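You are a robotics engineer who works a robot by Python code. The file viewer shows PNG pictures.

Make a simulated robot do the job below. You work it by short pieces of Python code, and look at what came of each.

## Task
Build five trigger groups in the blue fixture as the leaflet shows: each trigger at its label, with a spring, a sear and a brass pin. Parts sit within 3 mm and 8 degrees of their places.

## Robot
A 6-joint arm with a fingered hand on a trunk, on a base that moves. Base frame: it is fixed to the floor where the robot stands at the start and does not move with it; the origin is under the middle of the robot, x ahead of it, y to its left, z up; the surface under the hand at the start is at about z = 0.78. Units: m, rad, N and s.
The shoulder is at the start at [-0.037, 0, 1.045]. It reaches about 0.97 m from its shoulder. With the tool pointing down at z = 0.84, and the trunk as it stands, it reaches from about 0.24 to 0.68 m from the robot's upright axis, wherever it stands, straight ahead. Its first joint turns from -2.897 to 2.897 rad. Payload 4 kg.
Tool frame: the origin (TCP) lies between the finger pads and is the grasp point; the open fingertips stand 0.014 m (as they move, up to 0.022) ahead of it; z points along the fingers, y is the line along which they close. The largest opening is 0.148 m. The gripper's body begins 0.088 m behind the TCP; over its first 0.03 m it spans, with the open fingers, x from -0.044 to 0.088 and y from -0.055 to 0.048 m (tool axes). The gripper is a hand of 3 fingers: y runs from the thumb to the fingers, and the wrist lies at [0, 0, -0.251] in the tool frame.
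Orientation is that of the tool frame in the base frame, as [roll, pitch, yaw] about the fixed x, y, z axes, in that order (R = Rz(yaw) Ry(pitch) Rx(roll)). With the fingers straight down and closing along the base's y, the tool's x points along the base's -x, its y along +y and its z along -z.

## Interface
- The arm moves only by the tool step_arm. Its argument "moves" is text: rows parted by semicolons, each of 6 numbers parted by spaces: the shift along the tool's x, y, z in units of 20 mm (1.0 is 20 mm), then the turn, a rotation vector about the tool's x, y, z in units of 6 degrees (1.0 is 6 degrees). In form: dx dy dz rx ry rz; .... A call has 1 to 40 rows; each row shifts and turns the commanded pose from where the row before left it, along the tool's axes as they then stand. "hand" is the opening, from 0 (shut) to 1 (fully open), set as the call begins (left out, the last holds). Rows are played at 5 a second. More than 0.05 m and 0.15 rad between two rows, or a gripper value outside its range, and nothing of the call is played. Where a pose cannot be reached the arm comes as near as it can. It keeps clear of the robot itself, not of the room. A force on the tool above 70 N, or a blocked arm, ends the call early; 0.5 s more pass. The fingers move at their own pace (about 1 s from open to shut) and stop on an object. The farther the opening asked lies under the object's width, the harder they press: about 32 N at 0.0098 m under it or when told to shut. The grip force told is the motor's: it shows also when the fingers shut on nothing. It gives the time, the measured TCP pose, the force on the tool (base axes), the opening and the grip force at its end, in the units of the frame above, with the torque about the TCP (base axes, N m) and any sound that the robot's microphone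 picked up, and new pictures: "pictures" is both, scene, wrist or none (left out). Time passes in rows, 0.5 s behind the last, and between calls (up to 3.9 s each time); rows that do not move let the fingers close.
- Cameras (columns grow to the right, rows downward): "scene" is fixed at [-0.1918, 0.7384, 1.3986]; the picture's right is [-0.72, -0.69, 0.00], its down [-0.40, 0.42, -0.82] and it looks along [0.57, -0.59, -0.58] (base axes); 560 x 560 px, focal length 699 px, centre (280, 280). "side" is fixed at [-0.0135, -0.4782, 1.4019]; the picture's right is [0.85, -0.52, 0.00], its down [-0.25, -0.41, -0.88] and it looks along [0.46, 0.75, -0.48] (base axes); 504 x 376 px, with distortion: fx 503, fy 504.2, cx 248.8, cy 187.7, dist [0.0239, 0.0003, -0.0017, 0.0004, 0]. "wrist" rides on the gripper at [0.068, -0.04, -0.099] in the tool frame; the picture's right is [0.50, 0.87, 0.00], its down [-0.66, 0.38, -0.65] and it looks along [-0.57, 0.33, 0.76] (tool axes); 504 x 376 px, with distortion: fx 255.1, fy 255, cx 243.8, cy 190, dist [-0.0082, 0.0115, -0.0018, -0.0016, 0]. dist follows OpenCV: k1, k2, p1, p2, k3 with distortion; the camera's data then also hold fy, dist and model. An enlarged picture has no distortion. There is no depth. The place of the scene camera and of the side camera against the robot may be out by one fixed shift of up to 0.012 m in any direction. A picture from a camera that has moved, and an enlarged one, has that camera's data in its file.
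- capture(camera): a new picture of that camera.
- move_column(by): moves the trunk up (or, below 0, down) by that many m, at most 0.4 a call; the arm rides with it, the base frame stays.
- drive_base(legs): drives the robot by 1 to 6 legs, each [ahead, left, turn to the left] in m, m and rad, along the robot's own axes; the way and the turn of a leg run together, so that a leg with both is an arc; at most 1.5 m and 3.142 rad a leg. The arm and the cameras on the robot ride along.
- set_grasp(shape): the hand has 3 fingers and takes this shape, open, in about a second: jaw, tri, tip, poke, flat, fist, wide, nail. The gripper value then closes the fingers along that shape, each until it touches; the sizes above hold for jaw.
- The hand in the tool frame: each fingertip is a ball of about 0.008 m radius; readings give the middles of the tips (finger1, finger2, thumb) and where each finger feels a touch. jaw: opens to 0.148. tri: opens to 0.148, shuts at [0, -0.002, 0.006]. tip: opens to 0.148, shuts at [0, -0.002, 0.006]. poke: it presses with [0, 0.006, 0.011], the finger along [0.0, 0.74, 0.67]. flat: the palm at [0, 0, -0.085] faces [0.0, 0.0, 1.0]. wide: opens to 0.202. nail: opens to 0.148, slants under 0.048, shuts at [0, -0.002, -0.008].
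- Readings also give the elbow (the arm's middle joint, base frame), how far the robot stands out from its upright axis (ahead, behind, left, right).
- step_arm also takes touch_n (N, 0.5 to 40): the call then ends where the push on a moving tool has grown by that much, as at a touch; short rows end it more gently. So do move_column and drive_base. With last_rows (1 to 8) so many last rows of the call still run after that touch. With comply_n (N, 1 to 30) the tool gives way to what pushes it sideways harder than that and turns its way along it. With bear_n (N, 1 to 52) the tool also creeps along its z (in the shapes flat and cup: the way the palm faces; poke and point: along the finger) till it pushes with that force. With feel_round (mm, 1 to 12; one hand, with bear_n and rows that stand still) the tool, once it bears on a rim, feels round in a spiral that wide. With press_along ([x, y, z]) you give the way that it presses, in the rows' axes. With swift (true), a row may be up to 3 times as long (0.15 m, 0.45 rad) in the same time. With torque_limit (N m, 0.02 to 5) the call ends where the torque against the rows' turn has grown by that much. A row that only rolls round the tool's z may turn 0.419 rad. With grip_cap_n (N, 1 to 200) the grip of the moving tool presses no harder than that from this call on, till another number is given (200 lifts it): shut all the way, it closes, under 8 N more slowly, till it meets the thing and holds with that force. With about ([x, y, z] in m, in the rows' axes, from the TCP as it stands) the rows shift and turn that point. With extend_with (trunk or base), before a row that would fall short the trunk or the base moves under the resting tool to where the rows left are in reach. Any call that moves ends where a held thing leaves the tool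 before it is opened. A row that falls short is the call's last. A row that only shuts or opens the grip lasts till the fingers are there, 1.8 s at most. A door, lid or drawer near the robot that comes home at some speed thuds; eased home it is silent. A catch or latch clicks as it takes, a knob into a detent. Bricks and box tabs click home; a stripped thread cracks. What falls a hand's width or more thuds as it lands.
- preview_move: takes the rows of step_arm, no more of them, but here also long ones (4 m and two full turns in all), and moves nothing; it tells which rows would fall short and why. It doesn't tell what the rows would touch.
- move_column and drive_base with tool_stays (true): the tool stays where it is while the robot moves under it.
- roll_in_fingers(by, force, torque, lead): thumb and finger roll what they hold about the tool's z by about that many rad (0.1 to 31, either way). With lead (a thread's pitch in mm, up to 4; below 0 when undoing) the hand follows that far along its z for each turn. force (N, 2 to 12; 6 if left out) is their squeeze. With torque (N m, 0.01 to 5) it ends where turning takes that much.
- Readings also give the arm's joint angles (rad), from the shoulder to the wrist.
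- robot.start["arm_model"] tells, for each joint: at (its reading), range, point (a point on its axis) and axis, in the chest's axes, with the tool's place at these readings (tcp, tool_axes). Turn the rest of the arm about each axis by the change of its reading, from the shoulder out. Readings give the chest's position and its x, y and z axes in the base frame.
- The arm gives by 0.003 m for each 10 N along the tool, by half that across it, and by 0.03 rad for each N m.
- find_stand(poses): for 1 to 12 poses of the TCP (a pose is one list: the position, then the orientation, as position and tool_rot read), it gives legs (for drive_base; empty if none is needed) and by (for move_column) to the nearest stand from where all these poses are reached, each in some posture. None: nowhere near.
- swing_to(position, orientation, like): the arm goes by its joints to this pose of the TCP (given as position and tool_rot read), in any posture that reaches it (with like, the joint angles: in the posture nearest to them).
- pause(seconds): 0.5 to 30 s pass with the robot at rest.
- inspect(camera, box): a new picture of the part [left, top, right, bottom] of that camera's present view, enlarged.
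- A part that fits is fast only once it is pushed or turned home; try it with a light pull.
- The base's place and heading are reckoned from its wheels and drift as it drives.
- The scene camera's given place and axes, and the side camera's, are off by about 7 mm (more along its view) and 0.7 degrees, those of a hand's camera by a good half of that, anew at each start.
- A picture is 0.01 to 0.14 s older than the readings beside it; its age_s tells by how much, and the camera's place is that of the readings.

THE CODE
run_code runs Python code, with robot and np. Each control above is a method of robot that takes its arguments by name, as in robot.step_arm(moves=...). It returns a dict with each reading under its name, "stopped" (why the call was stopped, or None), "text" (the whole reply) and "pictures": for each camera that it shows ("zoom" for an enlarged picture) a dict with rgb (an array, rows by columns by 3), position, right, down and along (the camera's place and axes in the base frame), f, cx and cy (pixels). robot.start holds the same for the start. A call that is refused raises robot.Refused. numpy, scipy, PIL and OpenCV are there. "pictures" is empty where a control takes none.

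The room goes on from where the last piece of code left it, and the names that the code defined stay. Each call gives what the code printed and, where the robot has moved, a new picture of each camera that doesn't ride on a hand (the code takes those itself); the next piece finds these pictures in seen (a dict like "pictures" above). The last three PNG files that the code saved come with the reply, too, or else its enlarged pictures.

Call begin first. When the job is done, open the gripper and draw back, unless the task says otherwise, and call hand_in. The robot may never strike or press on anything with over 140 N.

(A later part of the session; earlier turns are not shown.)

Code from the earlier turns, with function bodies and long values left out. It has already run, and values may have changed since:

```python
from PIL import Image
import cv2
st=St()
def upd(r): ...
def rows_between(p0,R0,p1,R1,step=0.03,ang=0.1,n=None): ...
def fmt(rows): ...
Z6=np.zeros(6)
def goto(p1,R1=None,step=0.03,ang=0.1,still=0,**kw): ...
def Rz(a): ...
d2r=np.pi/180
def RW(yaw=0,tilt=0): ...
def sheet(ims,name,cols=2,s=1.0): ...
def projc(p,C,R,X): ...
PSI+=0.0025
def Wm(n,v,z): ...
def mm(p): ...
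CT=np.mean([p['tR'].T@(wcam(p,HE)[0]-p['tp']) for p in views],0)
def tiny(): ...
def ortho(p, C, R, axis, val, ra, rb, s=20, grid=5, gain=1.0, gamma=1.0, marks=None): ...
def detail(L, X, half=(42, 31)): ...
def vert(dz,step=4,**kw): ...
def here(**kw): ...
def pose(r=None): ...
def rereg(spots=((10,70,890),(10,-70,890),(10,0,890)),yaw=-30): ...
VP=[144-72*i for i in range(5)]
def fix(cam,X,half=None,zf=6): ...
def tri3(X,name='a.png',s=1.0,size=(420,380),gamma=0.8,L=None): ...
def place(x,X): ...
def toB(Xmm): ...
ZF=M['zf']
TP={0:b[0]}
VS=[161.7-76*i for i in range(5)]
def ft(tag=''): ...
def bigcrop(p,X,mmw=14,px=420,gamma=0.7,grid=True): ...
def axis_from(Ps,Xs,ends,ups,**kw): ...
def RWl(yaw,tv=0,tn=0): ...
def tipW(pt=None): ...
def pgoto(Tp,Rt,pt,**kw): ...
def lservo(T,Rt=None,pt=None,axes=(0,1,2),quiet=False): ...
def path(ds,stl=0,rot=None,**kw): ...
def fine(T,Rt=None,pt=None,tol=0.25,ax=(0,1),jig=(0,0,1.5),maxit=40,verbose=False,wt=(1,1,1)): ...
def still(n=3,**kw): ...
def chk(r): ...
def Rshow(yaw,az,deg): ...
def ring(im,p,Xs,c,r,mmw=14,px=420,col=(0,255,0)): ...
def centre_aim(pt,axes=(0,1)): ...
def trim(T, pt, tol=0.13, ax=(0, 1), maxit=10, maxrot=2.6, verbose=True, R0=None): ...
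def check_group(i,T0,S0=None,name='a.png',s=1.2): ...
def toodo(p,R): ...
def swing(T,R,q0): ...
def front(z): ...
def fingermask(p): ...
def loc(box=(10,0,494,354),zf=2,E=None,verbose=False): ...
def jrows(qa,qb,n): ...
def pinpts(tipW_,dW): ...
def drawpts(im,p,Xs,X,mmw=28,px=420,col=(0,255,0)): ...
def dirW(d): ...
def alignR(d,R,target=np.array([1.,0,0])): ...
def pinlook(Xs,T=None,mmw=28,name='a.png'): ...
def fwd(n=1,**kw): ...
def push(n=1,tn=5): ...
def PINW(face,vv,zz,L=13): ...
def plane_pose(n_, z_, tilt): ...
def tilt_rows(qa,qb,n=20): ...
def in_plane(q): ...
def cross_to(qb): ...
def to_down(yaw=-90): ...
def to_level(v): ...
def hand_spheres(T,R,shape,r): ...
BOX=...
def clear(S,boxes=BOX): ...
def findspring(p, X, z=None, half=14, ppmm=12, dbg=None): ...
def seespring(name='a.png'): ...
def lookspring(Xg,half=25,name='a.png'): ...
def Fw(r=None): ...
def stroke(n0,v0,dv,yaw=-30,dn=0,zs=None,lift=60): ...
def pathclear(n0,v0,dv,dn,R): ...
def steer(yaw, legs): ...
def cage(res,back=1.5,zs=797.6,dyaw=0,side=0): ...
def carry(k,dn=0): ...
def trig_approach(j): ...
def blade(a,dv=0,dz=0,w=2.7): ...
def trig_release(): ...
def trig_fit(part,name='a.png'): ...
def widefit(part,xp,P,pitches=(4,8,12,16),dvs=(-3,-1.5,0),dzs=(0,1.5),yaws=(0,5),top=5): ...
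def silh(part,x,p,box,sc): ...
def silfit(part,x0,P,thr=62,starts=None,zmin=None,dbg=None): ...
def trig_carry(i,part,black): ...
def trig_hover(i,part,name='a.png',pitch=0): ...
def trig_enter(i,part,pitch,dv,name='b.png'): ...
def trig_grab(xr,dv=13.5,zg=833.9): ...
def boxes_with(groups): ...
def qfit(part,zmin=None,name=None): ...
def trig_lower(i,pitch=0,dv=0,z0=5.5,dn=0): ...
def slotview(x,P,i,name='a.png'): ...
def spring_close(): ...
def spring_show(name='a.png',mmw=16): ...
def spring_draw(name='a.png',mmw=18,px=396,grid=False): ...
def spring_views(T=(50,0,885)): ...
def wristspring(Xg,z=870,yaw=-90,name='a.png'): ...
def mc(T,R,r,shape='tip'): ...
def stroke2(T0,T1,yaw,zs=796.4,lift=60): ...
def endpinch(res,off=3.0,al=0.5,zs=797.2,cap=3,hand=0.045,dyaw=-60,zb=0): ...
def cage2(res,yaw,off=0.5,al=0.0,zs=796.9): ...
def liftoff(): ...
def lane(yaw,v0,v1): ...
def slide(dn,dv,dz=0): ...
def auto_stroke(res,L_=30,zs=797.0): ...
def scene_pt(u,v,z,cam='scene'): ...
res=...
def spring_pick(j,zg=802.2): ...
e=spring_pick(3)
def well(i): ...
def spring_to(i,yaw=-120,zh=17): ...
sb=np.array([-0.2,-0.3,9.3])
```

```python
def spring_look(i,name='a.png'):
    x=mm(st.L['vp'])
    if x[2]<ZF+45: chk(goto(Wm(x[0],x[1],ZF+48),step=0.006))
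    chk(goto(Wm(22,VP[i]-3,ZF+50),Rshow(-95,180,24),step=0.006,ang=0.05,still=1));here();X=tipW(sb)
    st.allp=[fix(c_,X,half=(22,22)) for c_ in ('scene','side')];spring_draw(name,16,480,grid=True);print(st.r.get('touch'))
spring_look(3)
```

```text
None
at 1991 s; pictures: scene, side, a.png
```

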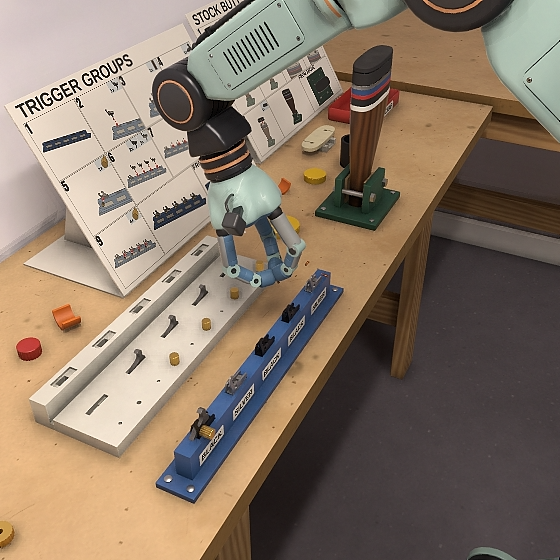

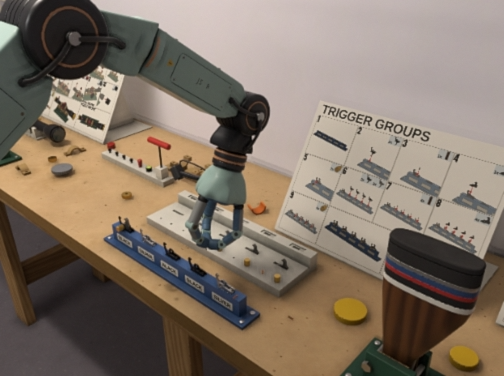

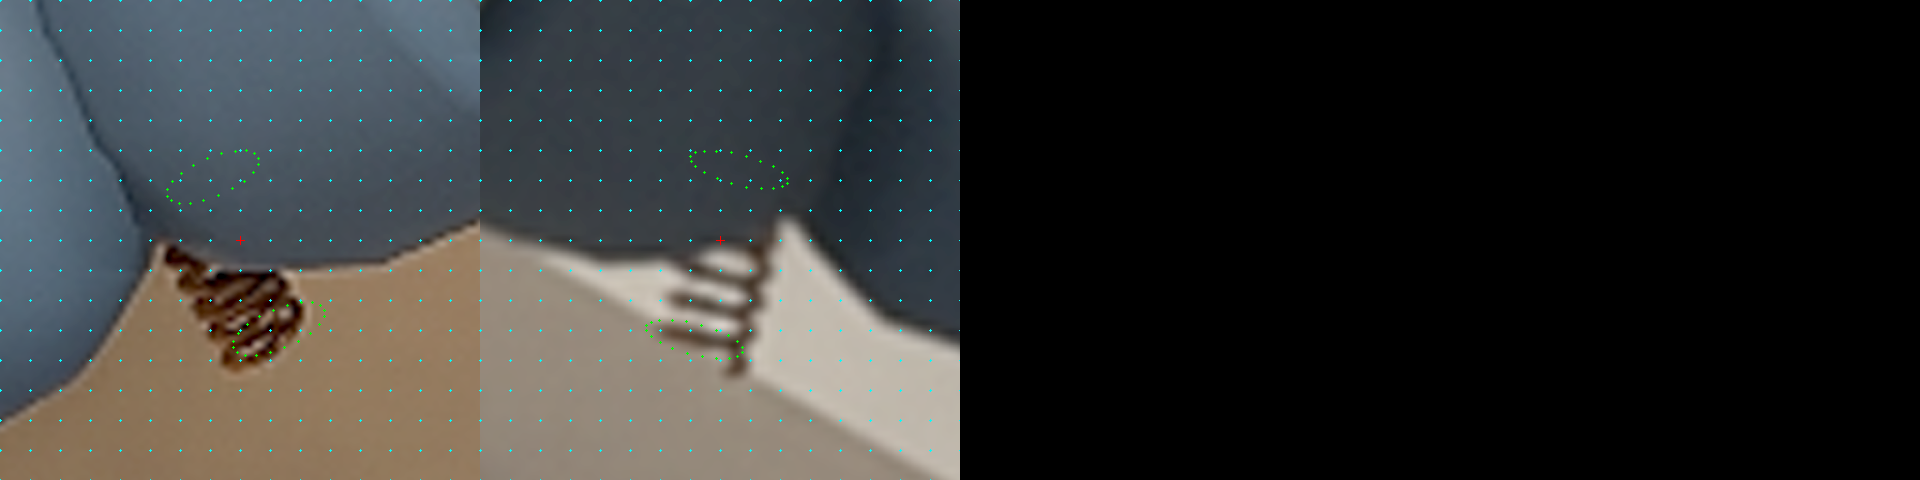

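```python
sb,sd=axis_from(st.allp,st.Xs,[(265,337),(703-480,345)],[(226,268),(727-480,262)],mmw=16,px=480)
def spring_insert(i,yaw=-120):
    w=well(i);Rt=Rz(PSI)@RWl(yaw,0,4)
    chk(pgoto((w[0],w[1],ZF+40),Rt,sb,step=0.006,ang=0.05));chk(pgoto((w[0],w[1],ZF+14),Rt,sb,step=0.005,touch_n=4,still=1))
    x=lservo(w+[0,0,5.5],Rt,sb,quiet=True)
    x=trim(w+[0,0,5.5],sb,tol=0.3,maxit=2,verbose=False) if False else fine(w+[0,0,5.5],None,sb,0.33)
    for k in range(12):
        r=chk(vert(-1,stl=1,touch_n=3));x=here();print((tipW(sb)-w).round(2),'tcp',round(x[2]-ZF,2),Fw(),r['stopped'],r.get('touch'))
        if r['stopped'] or x[2]<ZF+11.9 or Fw()[2]>1.5: break
spring_insert(3)
tri3(well(3)+[0,0,3],'a.png',s=1.6)
```

```text
end [-0.09  0.31  9.56] dir [-0.05  -0.084  0.995] deg [-2.9 -4.8] gap 0.03 at z=8.5 [-0.04  0.4   8.5 ]
fine 1 err [-0.05  0.03 -0.28] 
[0.1  0.08 4.89] tcp 18.63 [ 0.9 -0.3 -0.2] None None
[0.06 0.17 3.84] tcp 17.58 [-0.5  0.9  0.2] None None
[-0.    0.25  2.84] tcp 16.58 [ 0.9 -0.1  0. ] None None
[-0.06  0.21  1.73] tcp 15.47 [ 0.8  0.2 -1.2] None None
[-0.12  0.26  0.76] tcp 14.5 [ 0.6  0.2 -0.1] None None
[-0.19  0.3  -0.3 ] tcp 13.44 [0.7 0.4 0.7] None None
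[-0.2   0.28 -1.42] tcp 12.32 [ 0.8 -0.2  0.2] None None
[-0.23  0.26 -2.42] tcp 11.32 [0.5 0.2 0.5] None None
at 2006 s; pictures: scene, side, a.png
```

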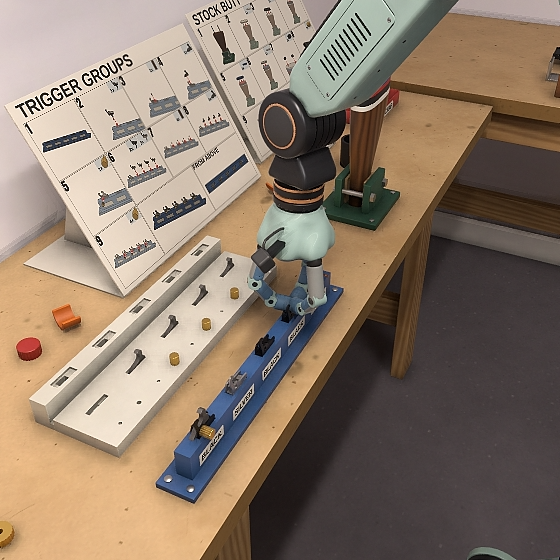

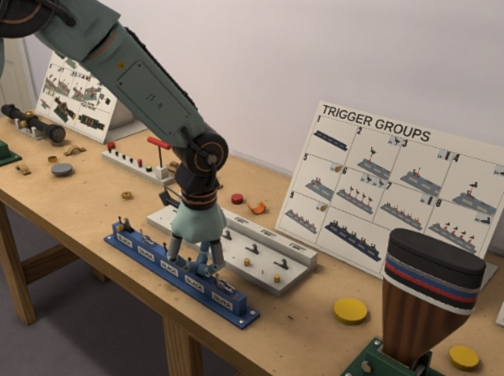

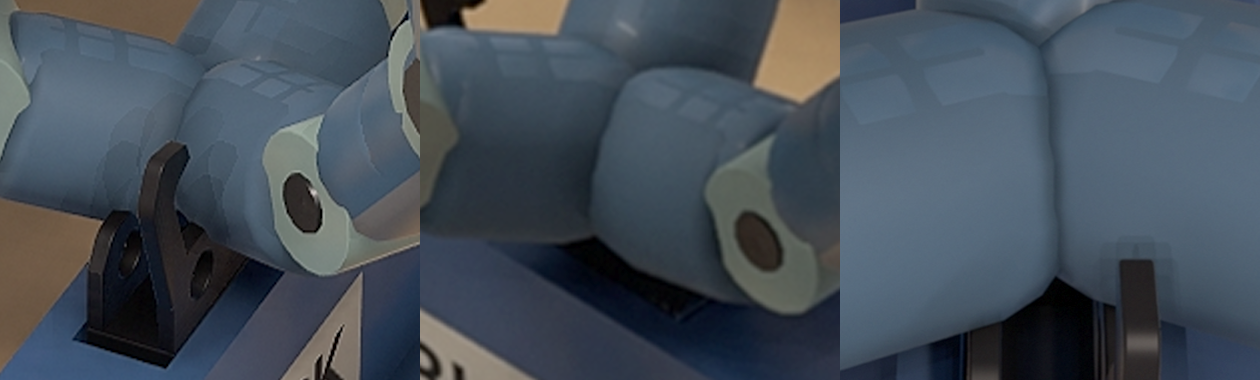

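```python
def spring_release(i,name='a.png'):
    still(4,hand=0.024);ft();r=vert(6,step=1.5,touch_n=4);print(r['stopped'],r.get('touch'));r=vert(40,step=5,touch_n=4)
    goto(Wm(45,VP[i]-25,905),RW(-120),step=0.02,still=2,hand=0.3);here();w=well(i)
    X=w+[0,0,2];Ps=[fix('scene',X),fix('side',X),detail(st.L,X)];st.Ps=Ps;top=place(TP[i],np.array([0,-3.3,9.8]))
    sheet([ring(bigcrop(p,X,26,420,gamma=0.55,grid=False),p,X,top,1.65,26,420) for p in Ps],name,3)
spring_release(3)
```

```text
r [10.3  9.5 10.2] z [-7.6 -7.6 -7.6] w 0.0042 gf 0.0 F [-1.0, 0.2, 0.0] touch [None, [-42.6, 22.2, -23.6], None]
None None
at 2012 s; pictures: scene, side, a.png
```

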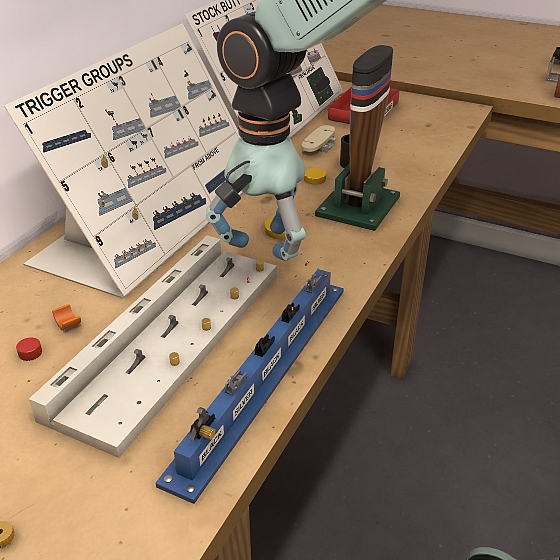

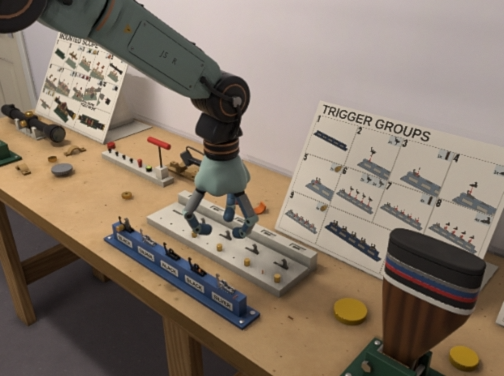

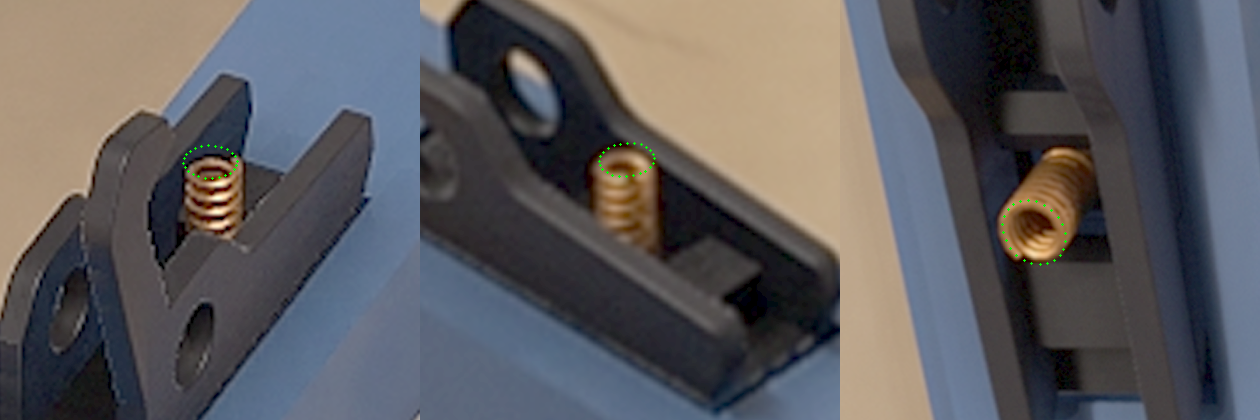

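```python
goto(Wm(80,-120,900),RW(-90),ang=0.14,hand=0.07);still(3,hand=0.07,grip_cap_n=8)
e=spring_pick(4)
assert np.abs(e[:2]).max()<0.55 and -0.7<e[2]<0.55 and not st.r.get('touch')
x0=spring_close();sb=np.array([-0.1,0.2,x0[2]-793.0]);sd=np.array([0,0,1.]);print(sb)
chk(goto(Wm(101,VS[4],868),RW(-90),step=0.006));chk(goto(Wm(50,-20,872),RW(-92),step=0.009));here()
spring_look(2)
```

```text
fine 16 err [-0.03 -0.4   0.15] [ 0.6 -2.2  2.4]
at [0.17 0.28 0.33] None None
 r [6.8 7.9 6.1] z [-8.6 -8.  -7.6] w 0.0 gf 3.8 F [-0.2, -0.2, 2.7] touch [[2.3, 1.7, -0.7], [-1.7, 0.8, -0.6], [-0.1, -0.1, -0.5]]
tips r [6.5 8.  6.1] z [-7.2 -7.1 -7.6] w 0.0 gf 4.6 F [-0.1 -0.4 -0.4] touch [[2.8, 0.6, -0.8], [-2.3, 1.4, -0.7], [0.5, -1.2, -1.2]]
[-0.1         0.2         9.52355919]
[[0.0019, 0.0013, -0.0005], [-0.0023, 0.0006, -0.0017], [0.0002, -0.0007, -0.0008]]
at 2045 s; pictures: scene, side, b.png, a.png
```

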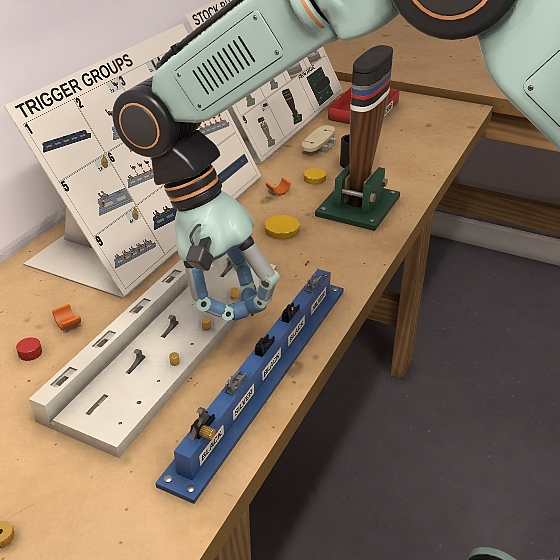

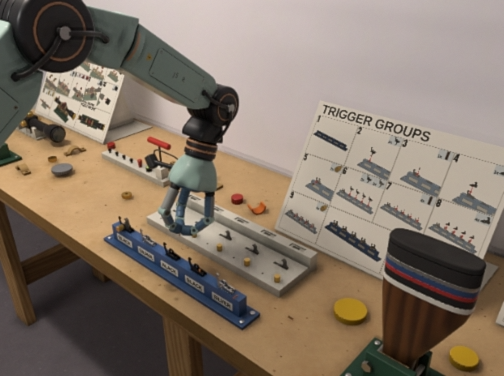

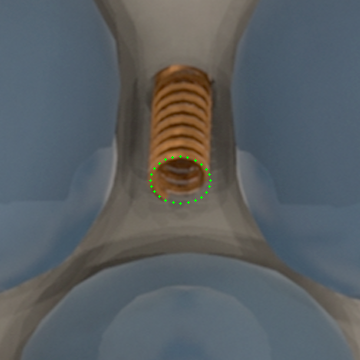

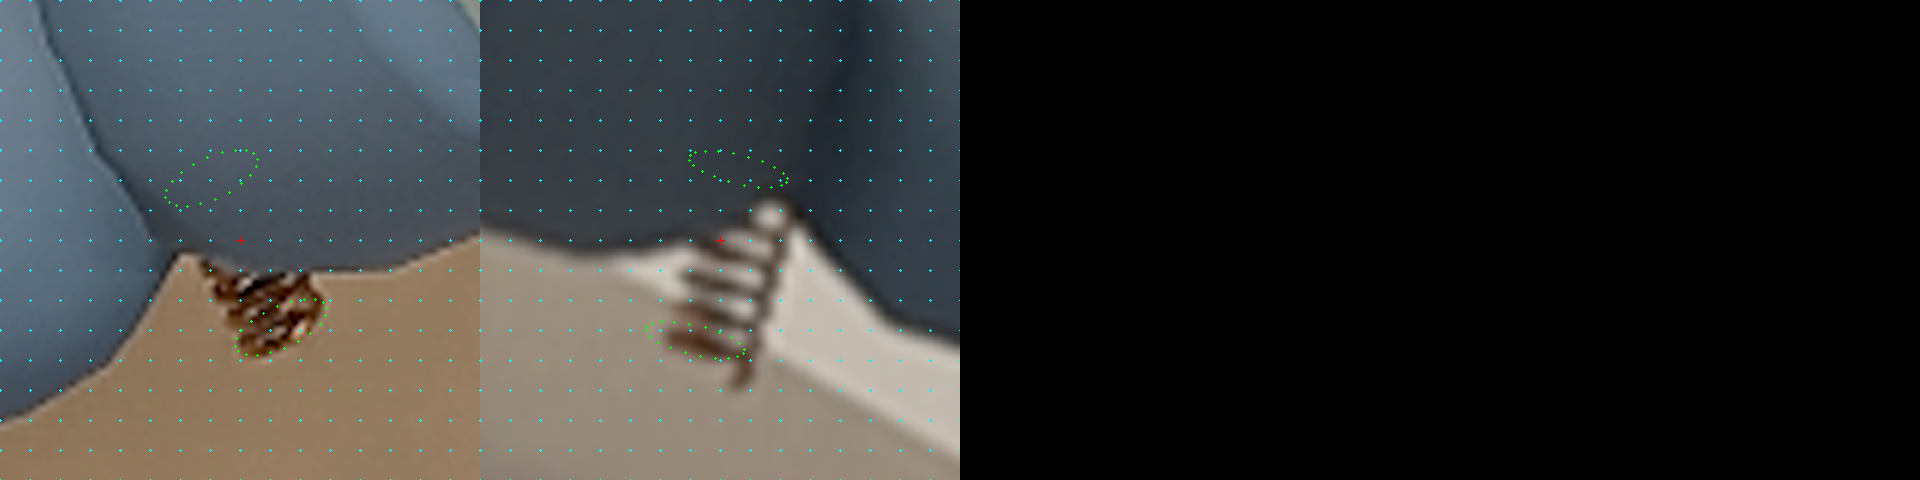

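```python
sb,sd=axis_from(st.allp,st.Xs,[(280,331),(708-480,350)],[(252,270),(738-480,250)],mmw=16,px=480)
def spring_insert(i,yaw=-120,tn=3):
    w=well(i);Rt=Rz(PSI)@RWl(yaw,0,tn)
    chk(pgoto((w[0],w[1],ZF+40),Rt,sb,step=0.006,ang=0.05));chk(pgoto((w[0],w[1],ZF+14),Rt,sb,step=0.005,touch_n=4,still=1))
    x=lservo(w+[0,0,5.5],Rt,sb,quiet=True)
    x=fine(w+[0,0,5.5],None,sb,0.33)
    for k in range(12):
        r=chk(vert(-1,stl=1,touch_n=3));x=here();e=tipW(sb)-w;print(e.round(2),'tcp',round(x[2]-ZF,2),Fw(),r['stopped'],r.get('touch'))
        if r['stopped'] or x[2]<ZF+12.0 or Fw()[2]>1.5: break
        if e[2]>0.3 and np.abs(e[:2]).max()>0.65:
            print('jumped');chk(vert(4,step=2));x=fine(w+[0,0,4.5],None,sb,0.33);return spring_down(i)
    return e
def spring_down(i):
    w=well(i)
    for k in range(12):
        r=chk(vert(-1,stl=1,touch_n=3));x=here();e=tipW(sb)-w;print(e.round(2),'tcp',round(x[2]-ZF,2),Fw(),r['stopped'],r.get('touch'))
        if r['stopped'] or x[2]<ZF+12.0 or Fw()[2]>1.5 or (e[2]>0.3 and np.abs(e[:2]).max()>0.65): break
    return e
e=spring_insert(2)
if e[2]<-1.4 and np.abs(e[:2]).max()<0.9: spring_release(2)
else: tiny()
```

```text
end [-0.37  0.61  9.83] dir [ 0.032 -0.026  0.999] deg [ 1.8 -1.5] gap 0.05 at z=8.5 [-0.42  0.64  8.5 ]
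fine 12 err [ 0.14 -0.24  0.08] 
[-0.15  0.27  4.4 ] tcp 18.36 [1.  0.4 0. ] None [[0.0021, 0.0002, -0.001], [-0.002, 0.0004, -0.0012], [-0.0002, -0.0011, -0.002]]
[-0.22  0.24  3.44] tcp 17.4 [ 0.6  0.  -1.7] None [[0.002, 0.0013, -0.0008], [-0.0024, 0.0011, -0.0011], [0.0003, -0.0006, -0.0014]]
[-0.27  0.28  2.37] tcp 16.34 [-0.  -0.4 -0.2] None [[0.0019, 0.0012, -0.0014], [-0.0014, 0.0011, -0.0016], [-0.0002, -0.0013, -0.0017]]
[-0.35  0.32  1.34] tcp 15.31 [0.3 0.2 0.1] None [[0.0012, 0.0004, -0.0008], [-0.0015, 0.0008, -0.0009], [-0.0006, -0.0003, -0.0019]]
[0.6  0.78 0.35] tcp 14.31 [ 0.2  0.  -0.1] None [[0.0026, 0.0008, -0.0009], [-0.0024, 0.0011, -0.0005], [0.0004, -0.0007, -0.0025]]
jumped
fine 5 err [-0.3  -0.08  0.01] 
[ 0.4  -0.07  3.42] tcp 17.38 [-0.7  0.4  0.6] None [[0.0014, 0.0006, -0.0004], [-0.0022, 0.0014, -0.0008], [0.0, -0.0011, -0.0023]]
[0.31 0.01 2.49] tcp 16.46 [-0.6  0.7 -0.2] None [[0.0014, 0.0008, -0.0014], [-0.0018, 0.001, -0.0011], [-0.0001, -0.0015, -0.002]]
[ 0.26 -0.05  1.42] tcp 15.38 [0.5 0.4 0.7] None [[0.0021, 0.001, -0.0011], [-0.0021, 0.0002, -0.0012], [0.0003, -0.0011, -0.0025]]
[ 0.22 -0.03  0.36] tcp 14.32 [ 1.  -0.3  0.1] None [[0.0019, 0.0009, -0.0014], [-0.002, 0.0008, -0.0009], [-0.0002, -0.0004, -0.0027]]
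[ 0.18 -0.03 -0.65] tcp 13.32 [ 0.  -0.3 -0.2] None [[0.0018, 0.0009, -0.0017], [-0.0017, 0.0009, -0.001], [-0.0005, -0.0013, -0.0014]]
[ 0.09  0.01 -1.47] tcp 12.49 [-0.4 -0.1 -0.6] None [[0.0013, 0.0017, -0.0004], [-0.0017, 0.001, -0.0006], [-0.0002, -0.0009, -0.0019]]
[ 0.08 -0.06 -2.53] tcp 11.44 [ 0.9 -0.5 -0.3] None [[0.0014, 0.0008, -0.0013], [-0.0028, 0.0018, -0.0013], [0.0002, -0.0008, -0.0027]]
 r [10.6 10.7  9. ] z [-8.  -7.8 -8.3] w 0.0042 gf 0.0 F [-0.6, -0.6, -0.3] touch None
None None
at 2082 s; pictures: scene, side, a.png
```

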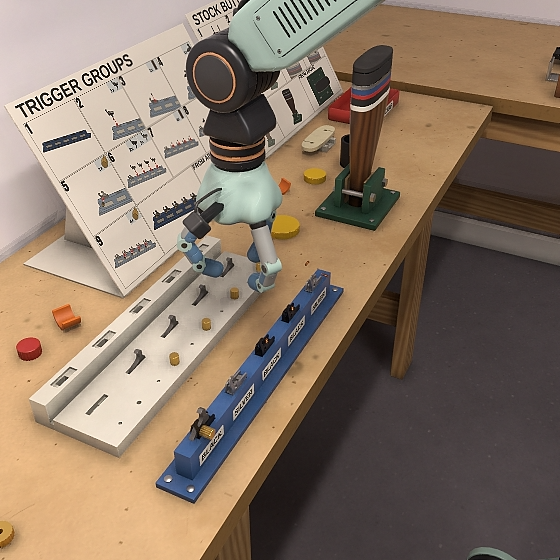

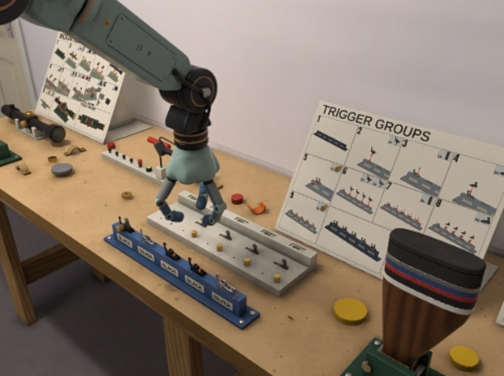

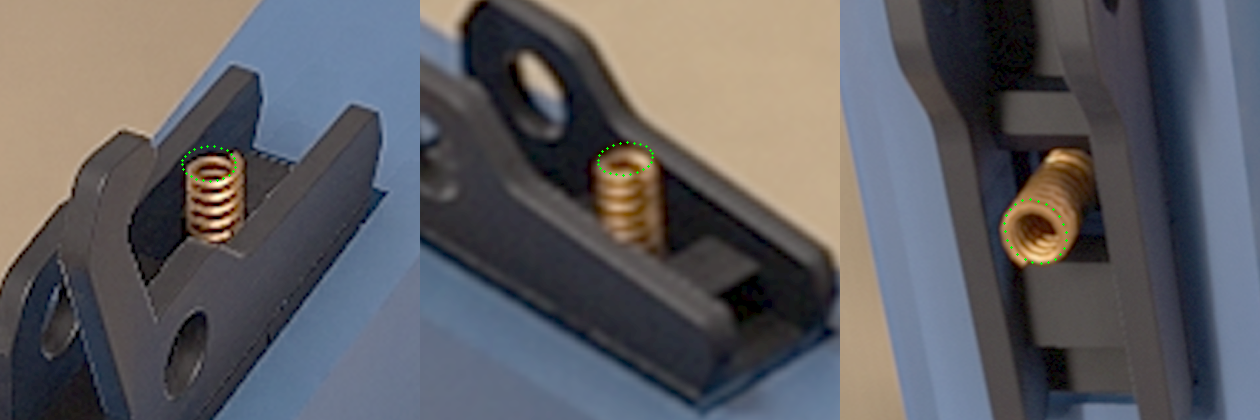

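```python
goto(Wm(0,-120,930),RW(-60),ang=0.14);upd(robot.set_grasp(shape='tip'));upd(robot.step_arm(moves=fmt([Z6]*8),hand=0.23,grip_cap_n=8));ft()
goto(Wm(-20,-171.3,880),RW(-30),ang=0.12,still=2);here()
def edge_spring(Xq=(-7,-171.3),name='a.png',cams=('scene','side','wrist')):
    X=np.array([*Xq,ZF+1.65]);ims=[]
    for c_ in cams:
        p=fix(c_,X,half=(25,25)) if c_!='wrist' else detail(st.L,X,(30,25))
        ims.append(ortho(p,p['C'],p['R'],'z',ZF+1.65,(Xq[1]-8,Xq[1]+8),(-17,4),s=24,gamma=0.6))
    sheet(ims,name,3)
edge_spring()
```

```text
r [24.9 25.8 26.2] z [4.9 6.3 5.5] w 0.0346 gf 0.0 F [0.2, 0.1, 0.8] touch None
at 2090 s; pictures: scene, side, a.png
```

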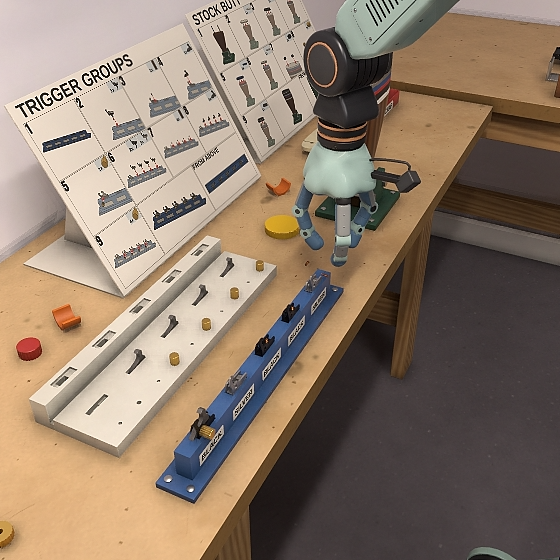

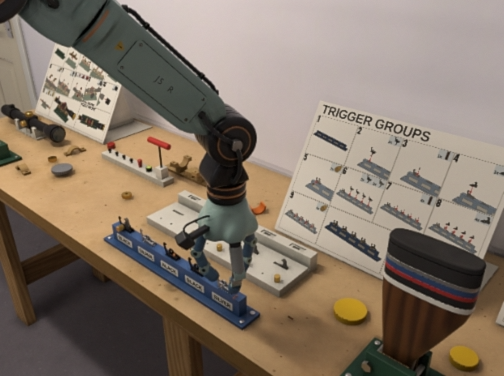

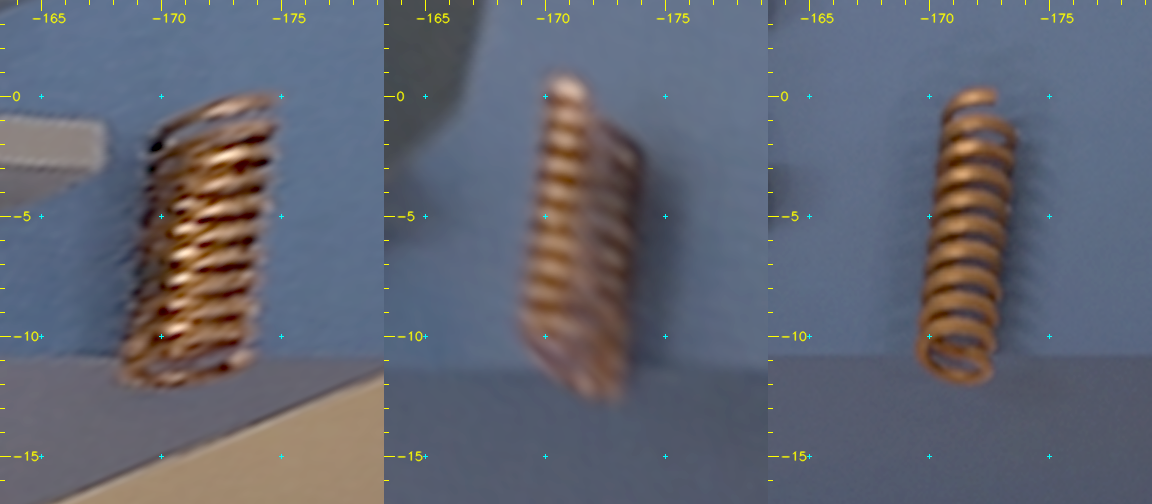

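```python
def tips_avg(n=6):
    A=[]
    for k in range(n): still(1);A.append(st.r['fingertips'])
    return np.mean(A,0)*1e3
ftp=tips_avg();print(ftp.round(2));pt2=ftp[1]
def spring_n(Xq):
    X=np.array([*Xq,ZF+1.65]);p=detail(st.L,X,(30,25));g=np.arange(-17,4,0.05);vv=np.arange(Xq[1]-5,Xq[1]+5,0.05);N,V=np.meshgrid(g,vv,indexing='ij')
    uv=projc(p,p['C'],p['R'],toB(np.c_[N.ravel(),V.ravel(),np.full(N.size,X[2])])).astype(np.float32)
    im=cv2.remap(p['rgb'],uv[:,0].reshape(N.shape),uv[:,1].reshape(N.shape),cv2.INTER_LINEAR).astype(float);m=(im[...,0]>im[...,2]*1.25+3)&(im[...,0]>im[...,1]*1.2)
    rows=np.where(m.sum(1)>8)[0];n0=g[rows[0]];sel=m&(N<n0+3);sel2=m&(N>n0+5)&(N<n0+8)
    return round(n0,2),round(g[rows[-1]],2),round(V[sel].mean(),2),round(V[sel2].mean(),2) if sel2.any() else None
Rs=RW(-35);B0=np.array([5.6,-172.6,ZF+25]);pgoto(B0,Rs,pt2,step=0.008,touch_n=4);x=lservo(B0-[0,0,8],Rs,pt2);print(mm(st.L['vp']),mc(mm(st.L['vp'])-[0,0,6],Rs,25.5))
for k in range(10):
    r=vert(-1,stl=3,touch_n=4);x=here();F=Fw()
    if x[2]<ZF+18.5: print(round(x[2]-ZF,2),F,r.get('touch'))
    if F[2]>1.2 or r['stopped'] or r.get('touch') or x[2]<ZF+15.5: break
vert(1.3,stl=2);x=here();print(x[2]-ZF,tipW(pt2),spring_n((-7,-171.5)));edge_spring()
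```

```text
[[ 22.1  11.5   4.9]
 [-22.   13.4   6.3]
 [ -0.3 -26.2   5.5]]
lservo err [-0.03  0.42  0.37] [ 0.1 -1.4  2. ]
[ -20.0860584  -171.42956274  845.31683999] {'block': 0.1, 't4': 2.4}
17.89 [-0.5 -0.2 -1.1] None
16.78 [-0.  -0.1 -0.6] None
16.45 [ 1.6 -0.9  1.5] [None, [-0.0203, 0.0123, 0.015], None]
16.438774506398317 [   5.52408096 -173.02346692  832.61046427] (np.float64(-12.35), np.float64(0.7), np.float64(-171.33), np.float64(-171.76))
at 2105 s; pictures: scene, side, a.png
```

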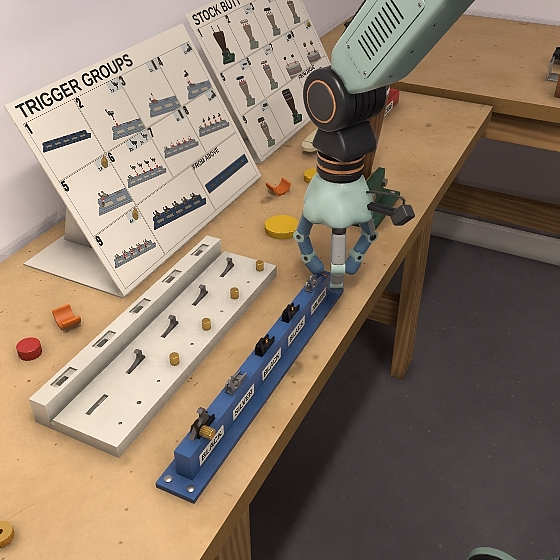

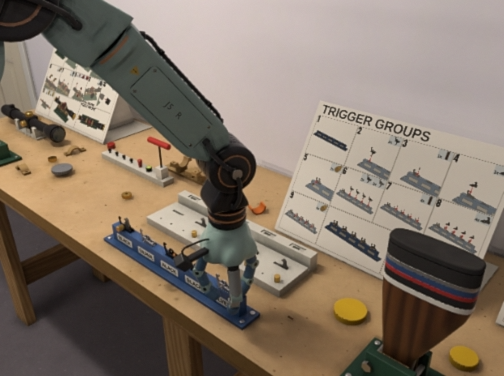

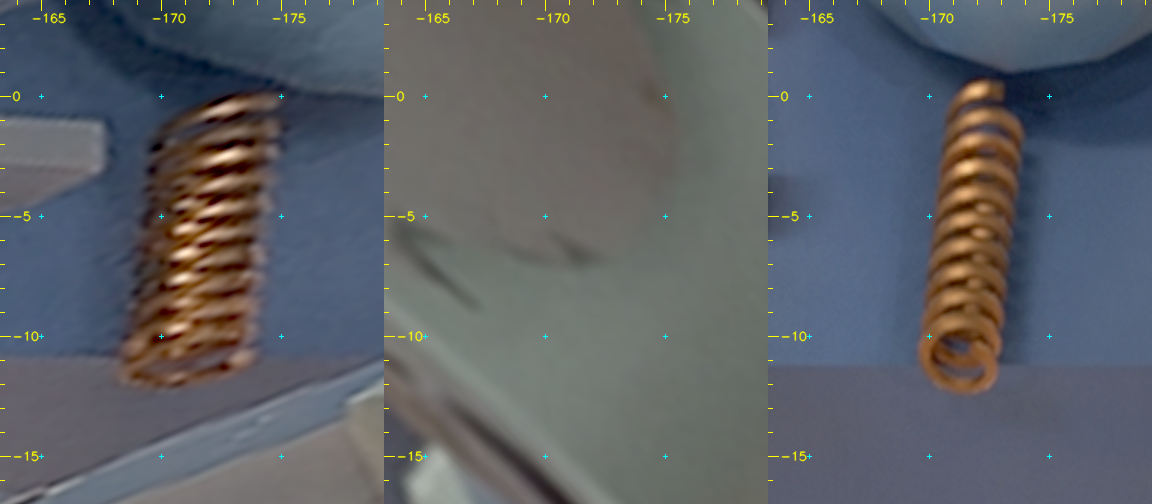

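```python
vert(0.6,stl=2);x=here();print(x[2]-ZF)
for k in range(9):
    r=path([(-0.8,0.1,0)],stl=2);x=here();s=spring_n((-7,-171.5));print(tipW(pt2).round(2),round(x[2]-ZF,2),[float(a) for a in s if a is not None],Fw())
    if s[0]<-14.1 or abs(s[2]+171.3)>1.2: break
edge_spring()
```

```text
17.609272599679002
[   5.4  -173.04  833.74] 17.59 [-12.4, 0.7, -171.36, -171.78] [-0.1  0.1  0. ]
[   4.27 -172.93  833.81] 17.65 [-12.4, 0.6, -171.32, -171.74] [ 0.3 -0.3 -0.1]
[   3.49 -173.43  833.66] 17.49 [-12.4, 0.3, -171.16, -171.58] [0.4 0.8 0. ]
[   2.96 -172.66  833.83] 17.68 [-12.35, -0.2, -171.35, -171.79] [-0.1  0.2  0.1]
[   2.1  -173.12  833.87] 17.72 [-12.8, -0.9, -171.47, -171.88] [0.2 0.8 0.3]
[   0.82 -172.74  833.87] 17.71 [-13.9, -2.1, -171.13, -171.55] [-0.1 -0.1  0.9]
[   0.78 -172.7   833.84] 17.68 [-13.95, -2.15, -171.11, -171.53] [0.6 0.1 0.5]
[  -1.3  -172.46  833.95] 17.8 [-16.05, -4.15, -170.85, -171.3] [0.2 0.3 1.2]
at 2112 s; pictures: scene, side, a.png
```

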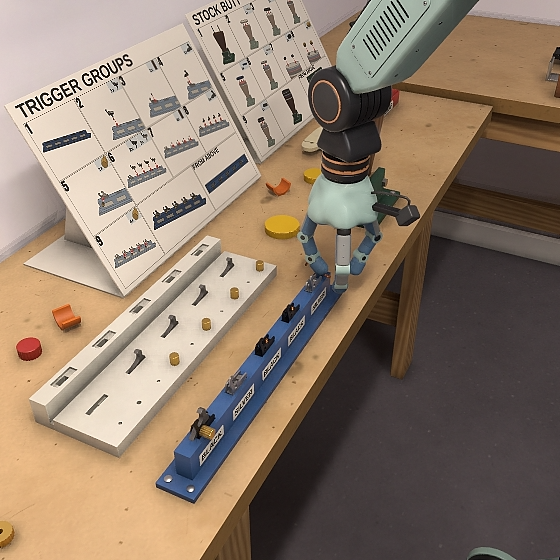

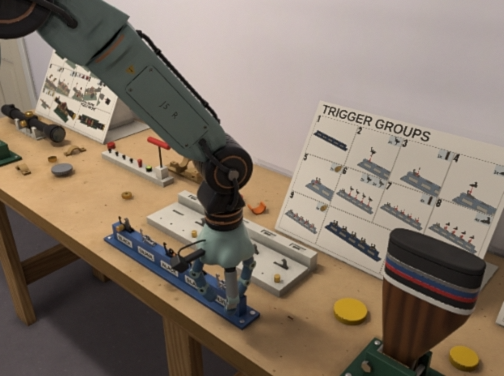

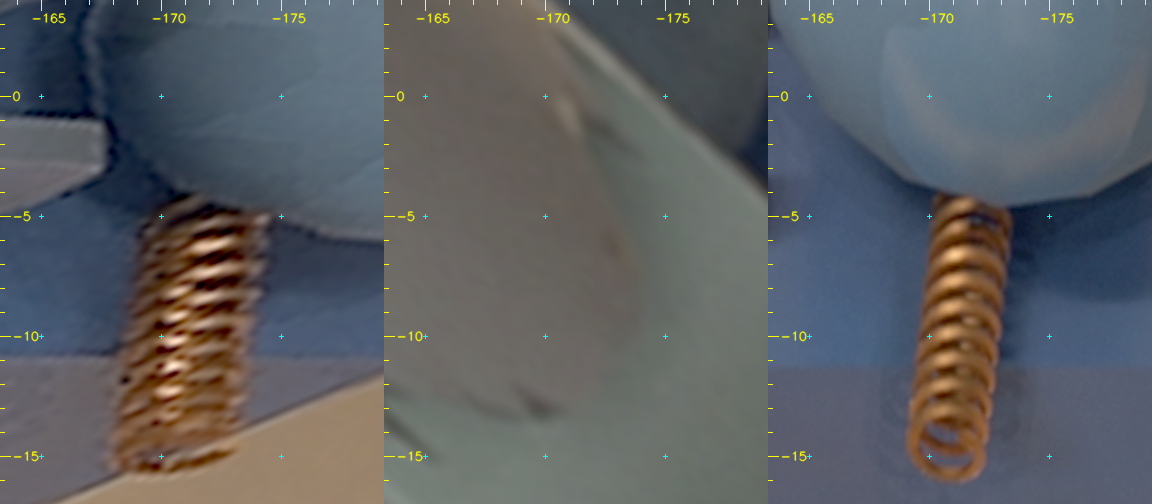

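```python
path([(0.6,0,0)]*7,stl=5);x=here();print(tipW(pt2).round(2),spring_n((-7,-171.5)))
still(10);print(spring_n((-7,-171.5)))
vert(6,step=1.5);vert(30,step=5,stl=2);here();edge_spring()
```

```text
[   2.93 -172.92  833.65] (np.float64(-16.0), np.float64(-3.05), np.float64(-170.86), np.float64(-171.31))
(np.float64(-15.95), np.float64(-3.0), np.float64(-170.85), np.float64(-171.32))
at 2120 s; pictures: scene, side, a.png
```

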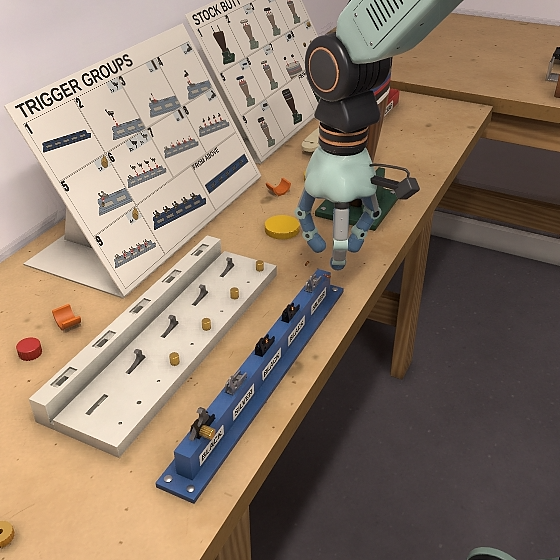

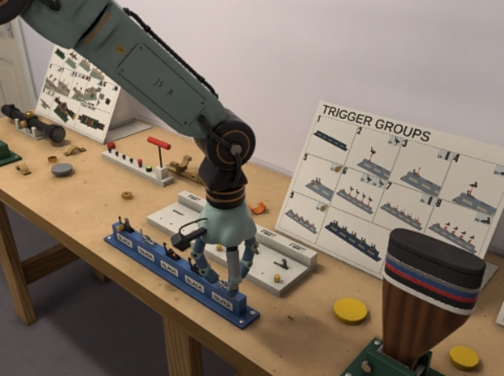

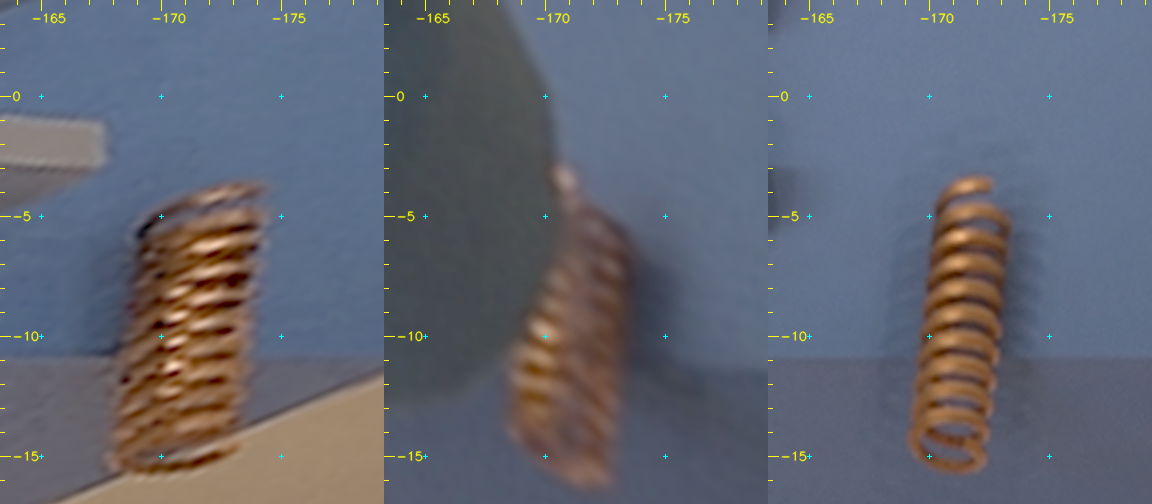

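```python
goto(Wm(0,-150,930),RW(-50),step=0.02);goto(Wm(60,0,950),RW(-90),step=0.03,ang=0.14)
r=upd(robot.drive_base(legs=[[-0.09,0,0]]));print(r['stopped'],r['robot x, y, heading'],mm(pose()[0]));st.vR=None
upd(robot.step_arm(moves=fmt([Z6]*5),hand=0.5,grip_cap_n=8))
rereg(spots=((10,50,900),(10,-70,900),(10,0,900)))
BOX['bench']=(-62,400,-900,900,740,778.4)
for yaw in (-150,-140,-160,-120,-180):
    R=Rz(-5*d2r)@RW(yaw,90);Rw=Rz(PSI).T@R
    dirs=[(Rw@np.array([np.cos(a*d2r),np.sin(a*d2r),0]))[1:].round(2).tolist() for a in (30,150,270)]
    print(yaw,dirs,'cam',(Rw@CT*1e3).round(0),mc((-12.5,-171,824.1),R,13,'nail'))
tiny()
```

```text
None [-0.2181, 0.121, 0.308] [-26.47243096  -1.61543522 947.63605668]
322 0.92 [-1.2   0.01  0.72] [ 0.2  1.3 -0.7]
312 0.95 [1.4  0.09 0.49] [ 1.  -0.9  2.1]
335 0.91 [-0.28  0.67 -0.38] [ 0.2  1.1 -0.9]
yaw 0.00046551360831621156 t [-0.00046991  0.00102645  0.00007896]
-150 [[-0.0, 1.0], [-0.86, -0.5], [0.86, -0.5]] cam [-92.  72.  41.] {'block': 0.3}
-140 [[0.17, 0.98], [-0.94, -0.34], [0.76, -0.64]] cam [-91.  78.  29.] {'block': 0.6, 'plate': 5.0, 'bench': 4.1}
-160 [[-0.17, 0.98], [-0.76, -0.64], [0.94, -0.34]] cam [-93.  64.  51.] {'block': 0.2, 't4': 5.2, 'bench': 4.1}
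-120 [[0.5, 0.87], [-1.0, 0.0], [0.5, -0.87]] cam [-91.  84.   3.] {'block': 1.2, 'plate': -2.4, 't4': 5.5, 'bench': -6.3}
-180 [[-0.5, 0.87], [-0.5, -0.87], [1.0, -0.0]] cam [-94.  43.  67.] {'block': 0.2, 'plate': -1.3, 't4': 4.0, 'bench': -6.3}
at 2130 s; pictures: scene, side, t.png
```

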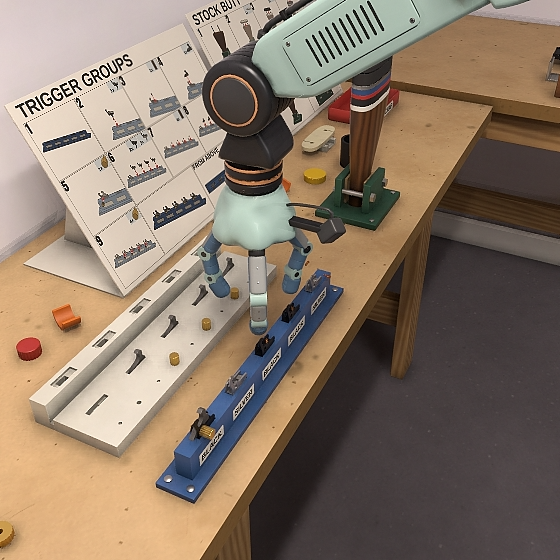

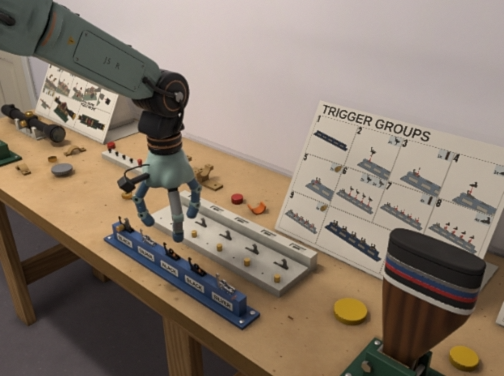

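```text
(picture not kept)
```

```python
goto(Wm(0,0,950),RW(-120),ang=0.14)
upd(robot.set_grasp(shape='nail'));upd(robot.step_arm(moves=fmt([Z6]*8),hand=0.07,grip_cap_n=8));ft()
to_level(-171)
Rl=Rz(-5*d2r)@RW(-150,90);dS=np.array([np.cos(-5.3*d2r),np.sin(-5.3*d2r),0]);E0=np.array([-14.9,-170.75,ZF+1.65])
print(robot.preview_move(moves=fmt(rows_between(*pose(),Wm(-12,-171,824),Rl,0.02,0.1)))['text'][:200])
goto(Wm(*(E0-dS*22+[0,0,12])),Rl,step=0.01,ang=0.05,touch_n=4);r=goto(Wm(*(E0-dS*20)),Rl,step=0.004,touch_n=4,still=2);x=here();print(x,r['stopped'],st.L['info'],r['joint angles'])
tri3(E0,'a.png',s=1.2);Image.fromarray(st.L['rgb']).save('b.png')
```

```text
r [13.1 11.7 13.8] z [-7.9 -7.9 -7.1] w 0.0093 gf 0.0 F [1.0, 0.1, -0.2] touch None
crossed 20 None [0.0, 0.621, 0.0, 2.496, 0.005, -1.724, 1.061] [-26.9  -2.8 929.3]
every row is in reach
fingertips at the last pose, as now bent (base frame): [[0.304, 0.113, 0.839], [0.306, 0.102, 0.819], [0.302, 0.123, 0.819]]
[ -35.22606917 -169.28269189  824.13037026] None {'n': 80, 'med': 0.19799917719078747, 'inl': 0.9625, 'x': array([ 0.76,  0.25,  1.15,  0.71,  0.08, -0.28]), 'sd': array([0.31, 0.13, 0.18, 1.57, 1.94, 1.82]), 'score': 10.713785840519712} [0.431, 0.969, 0.0, 2.262, -0.332, -1.833, 1.038]
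at 2153 s; pictures: scene, side, a.png, b.png
```

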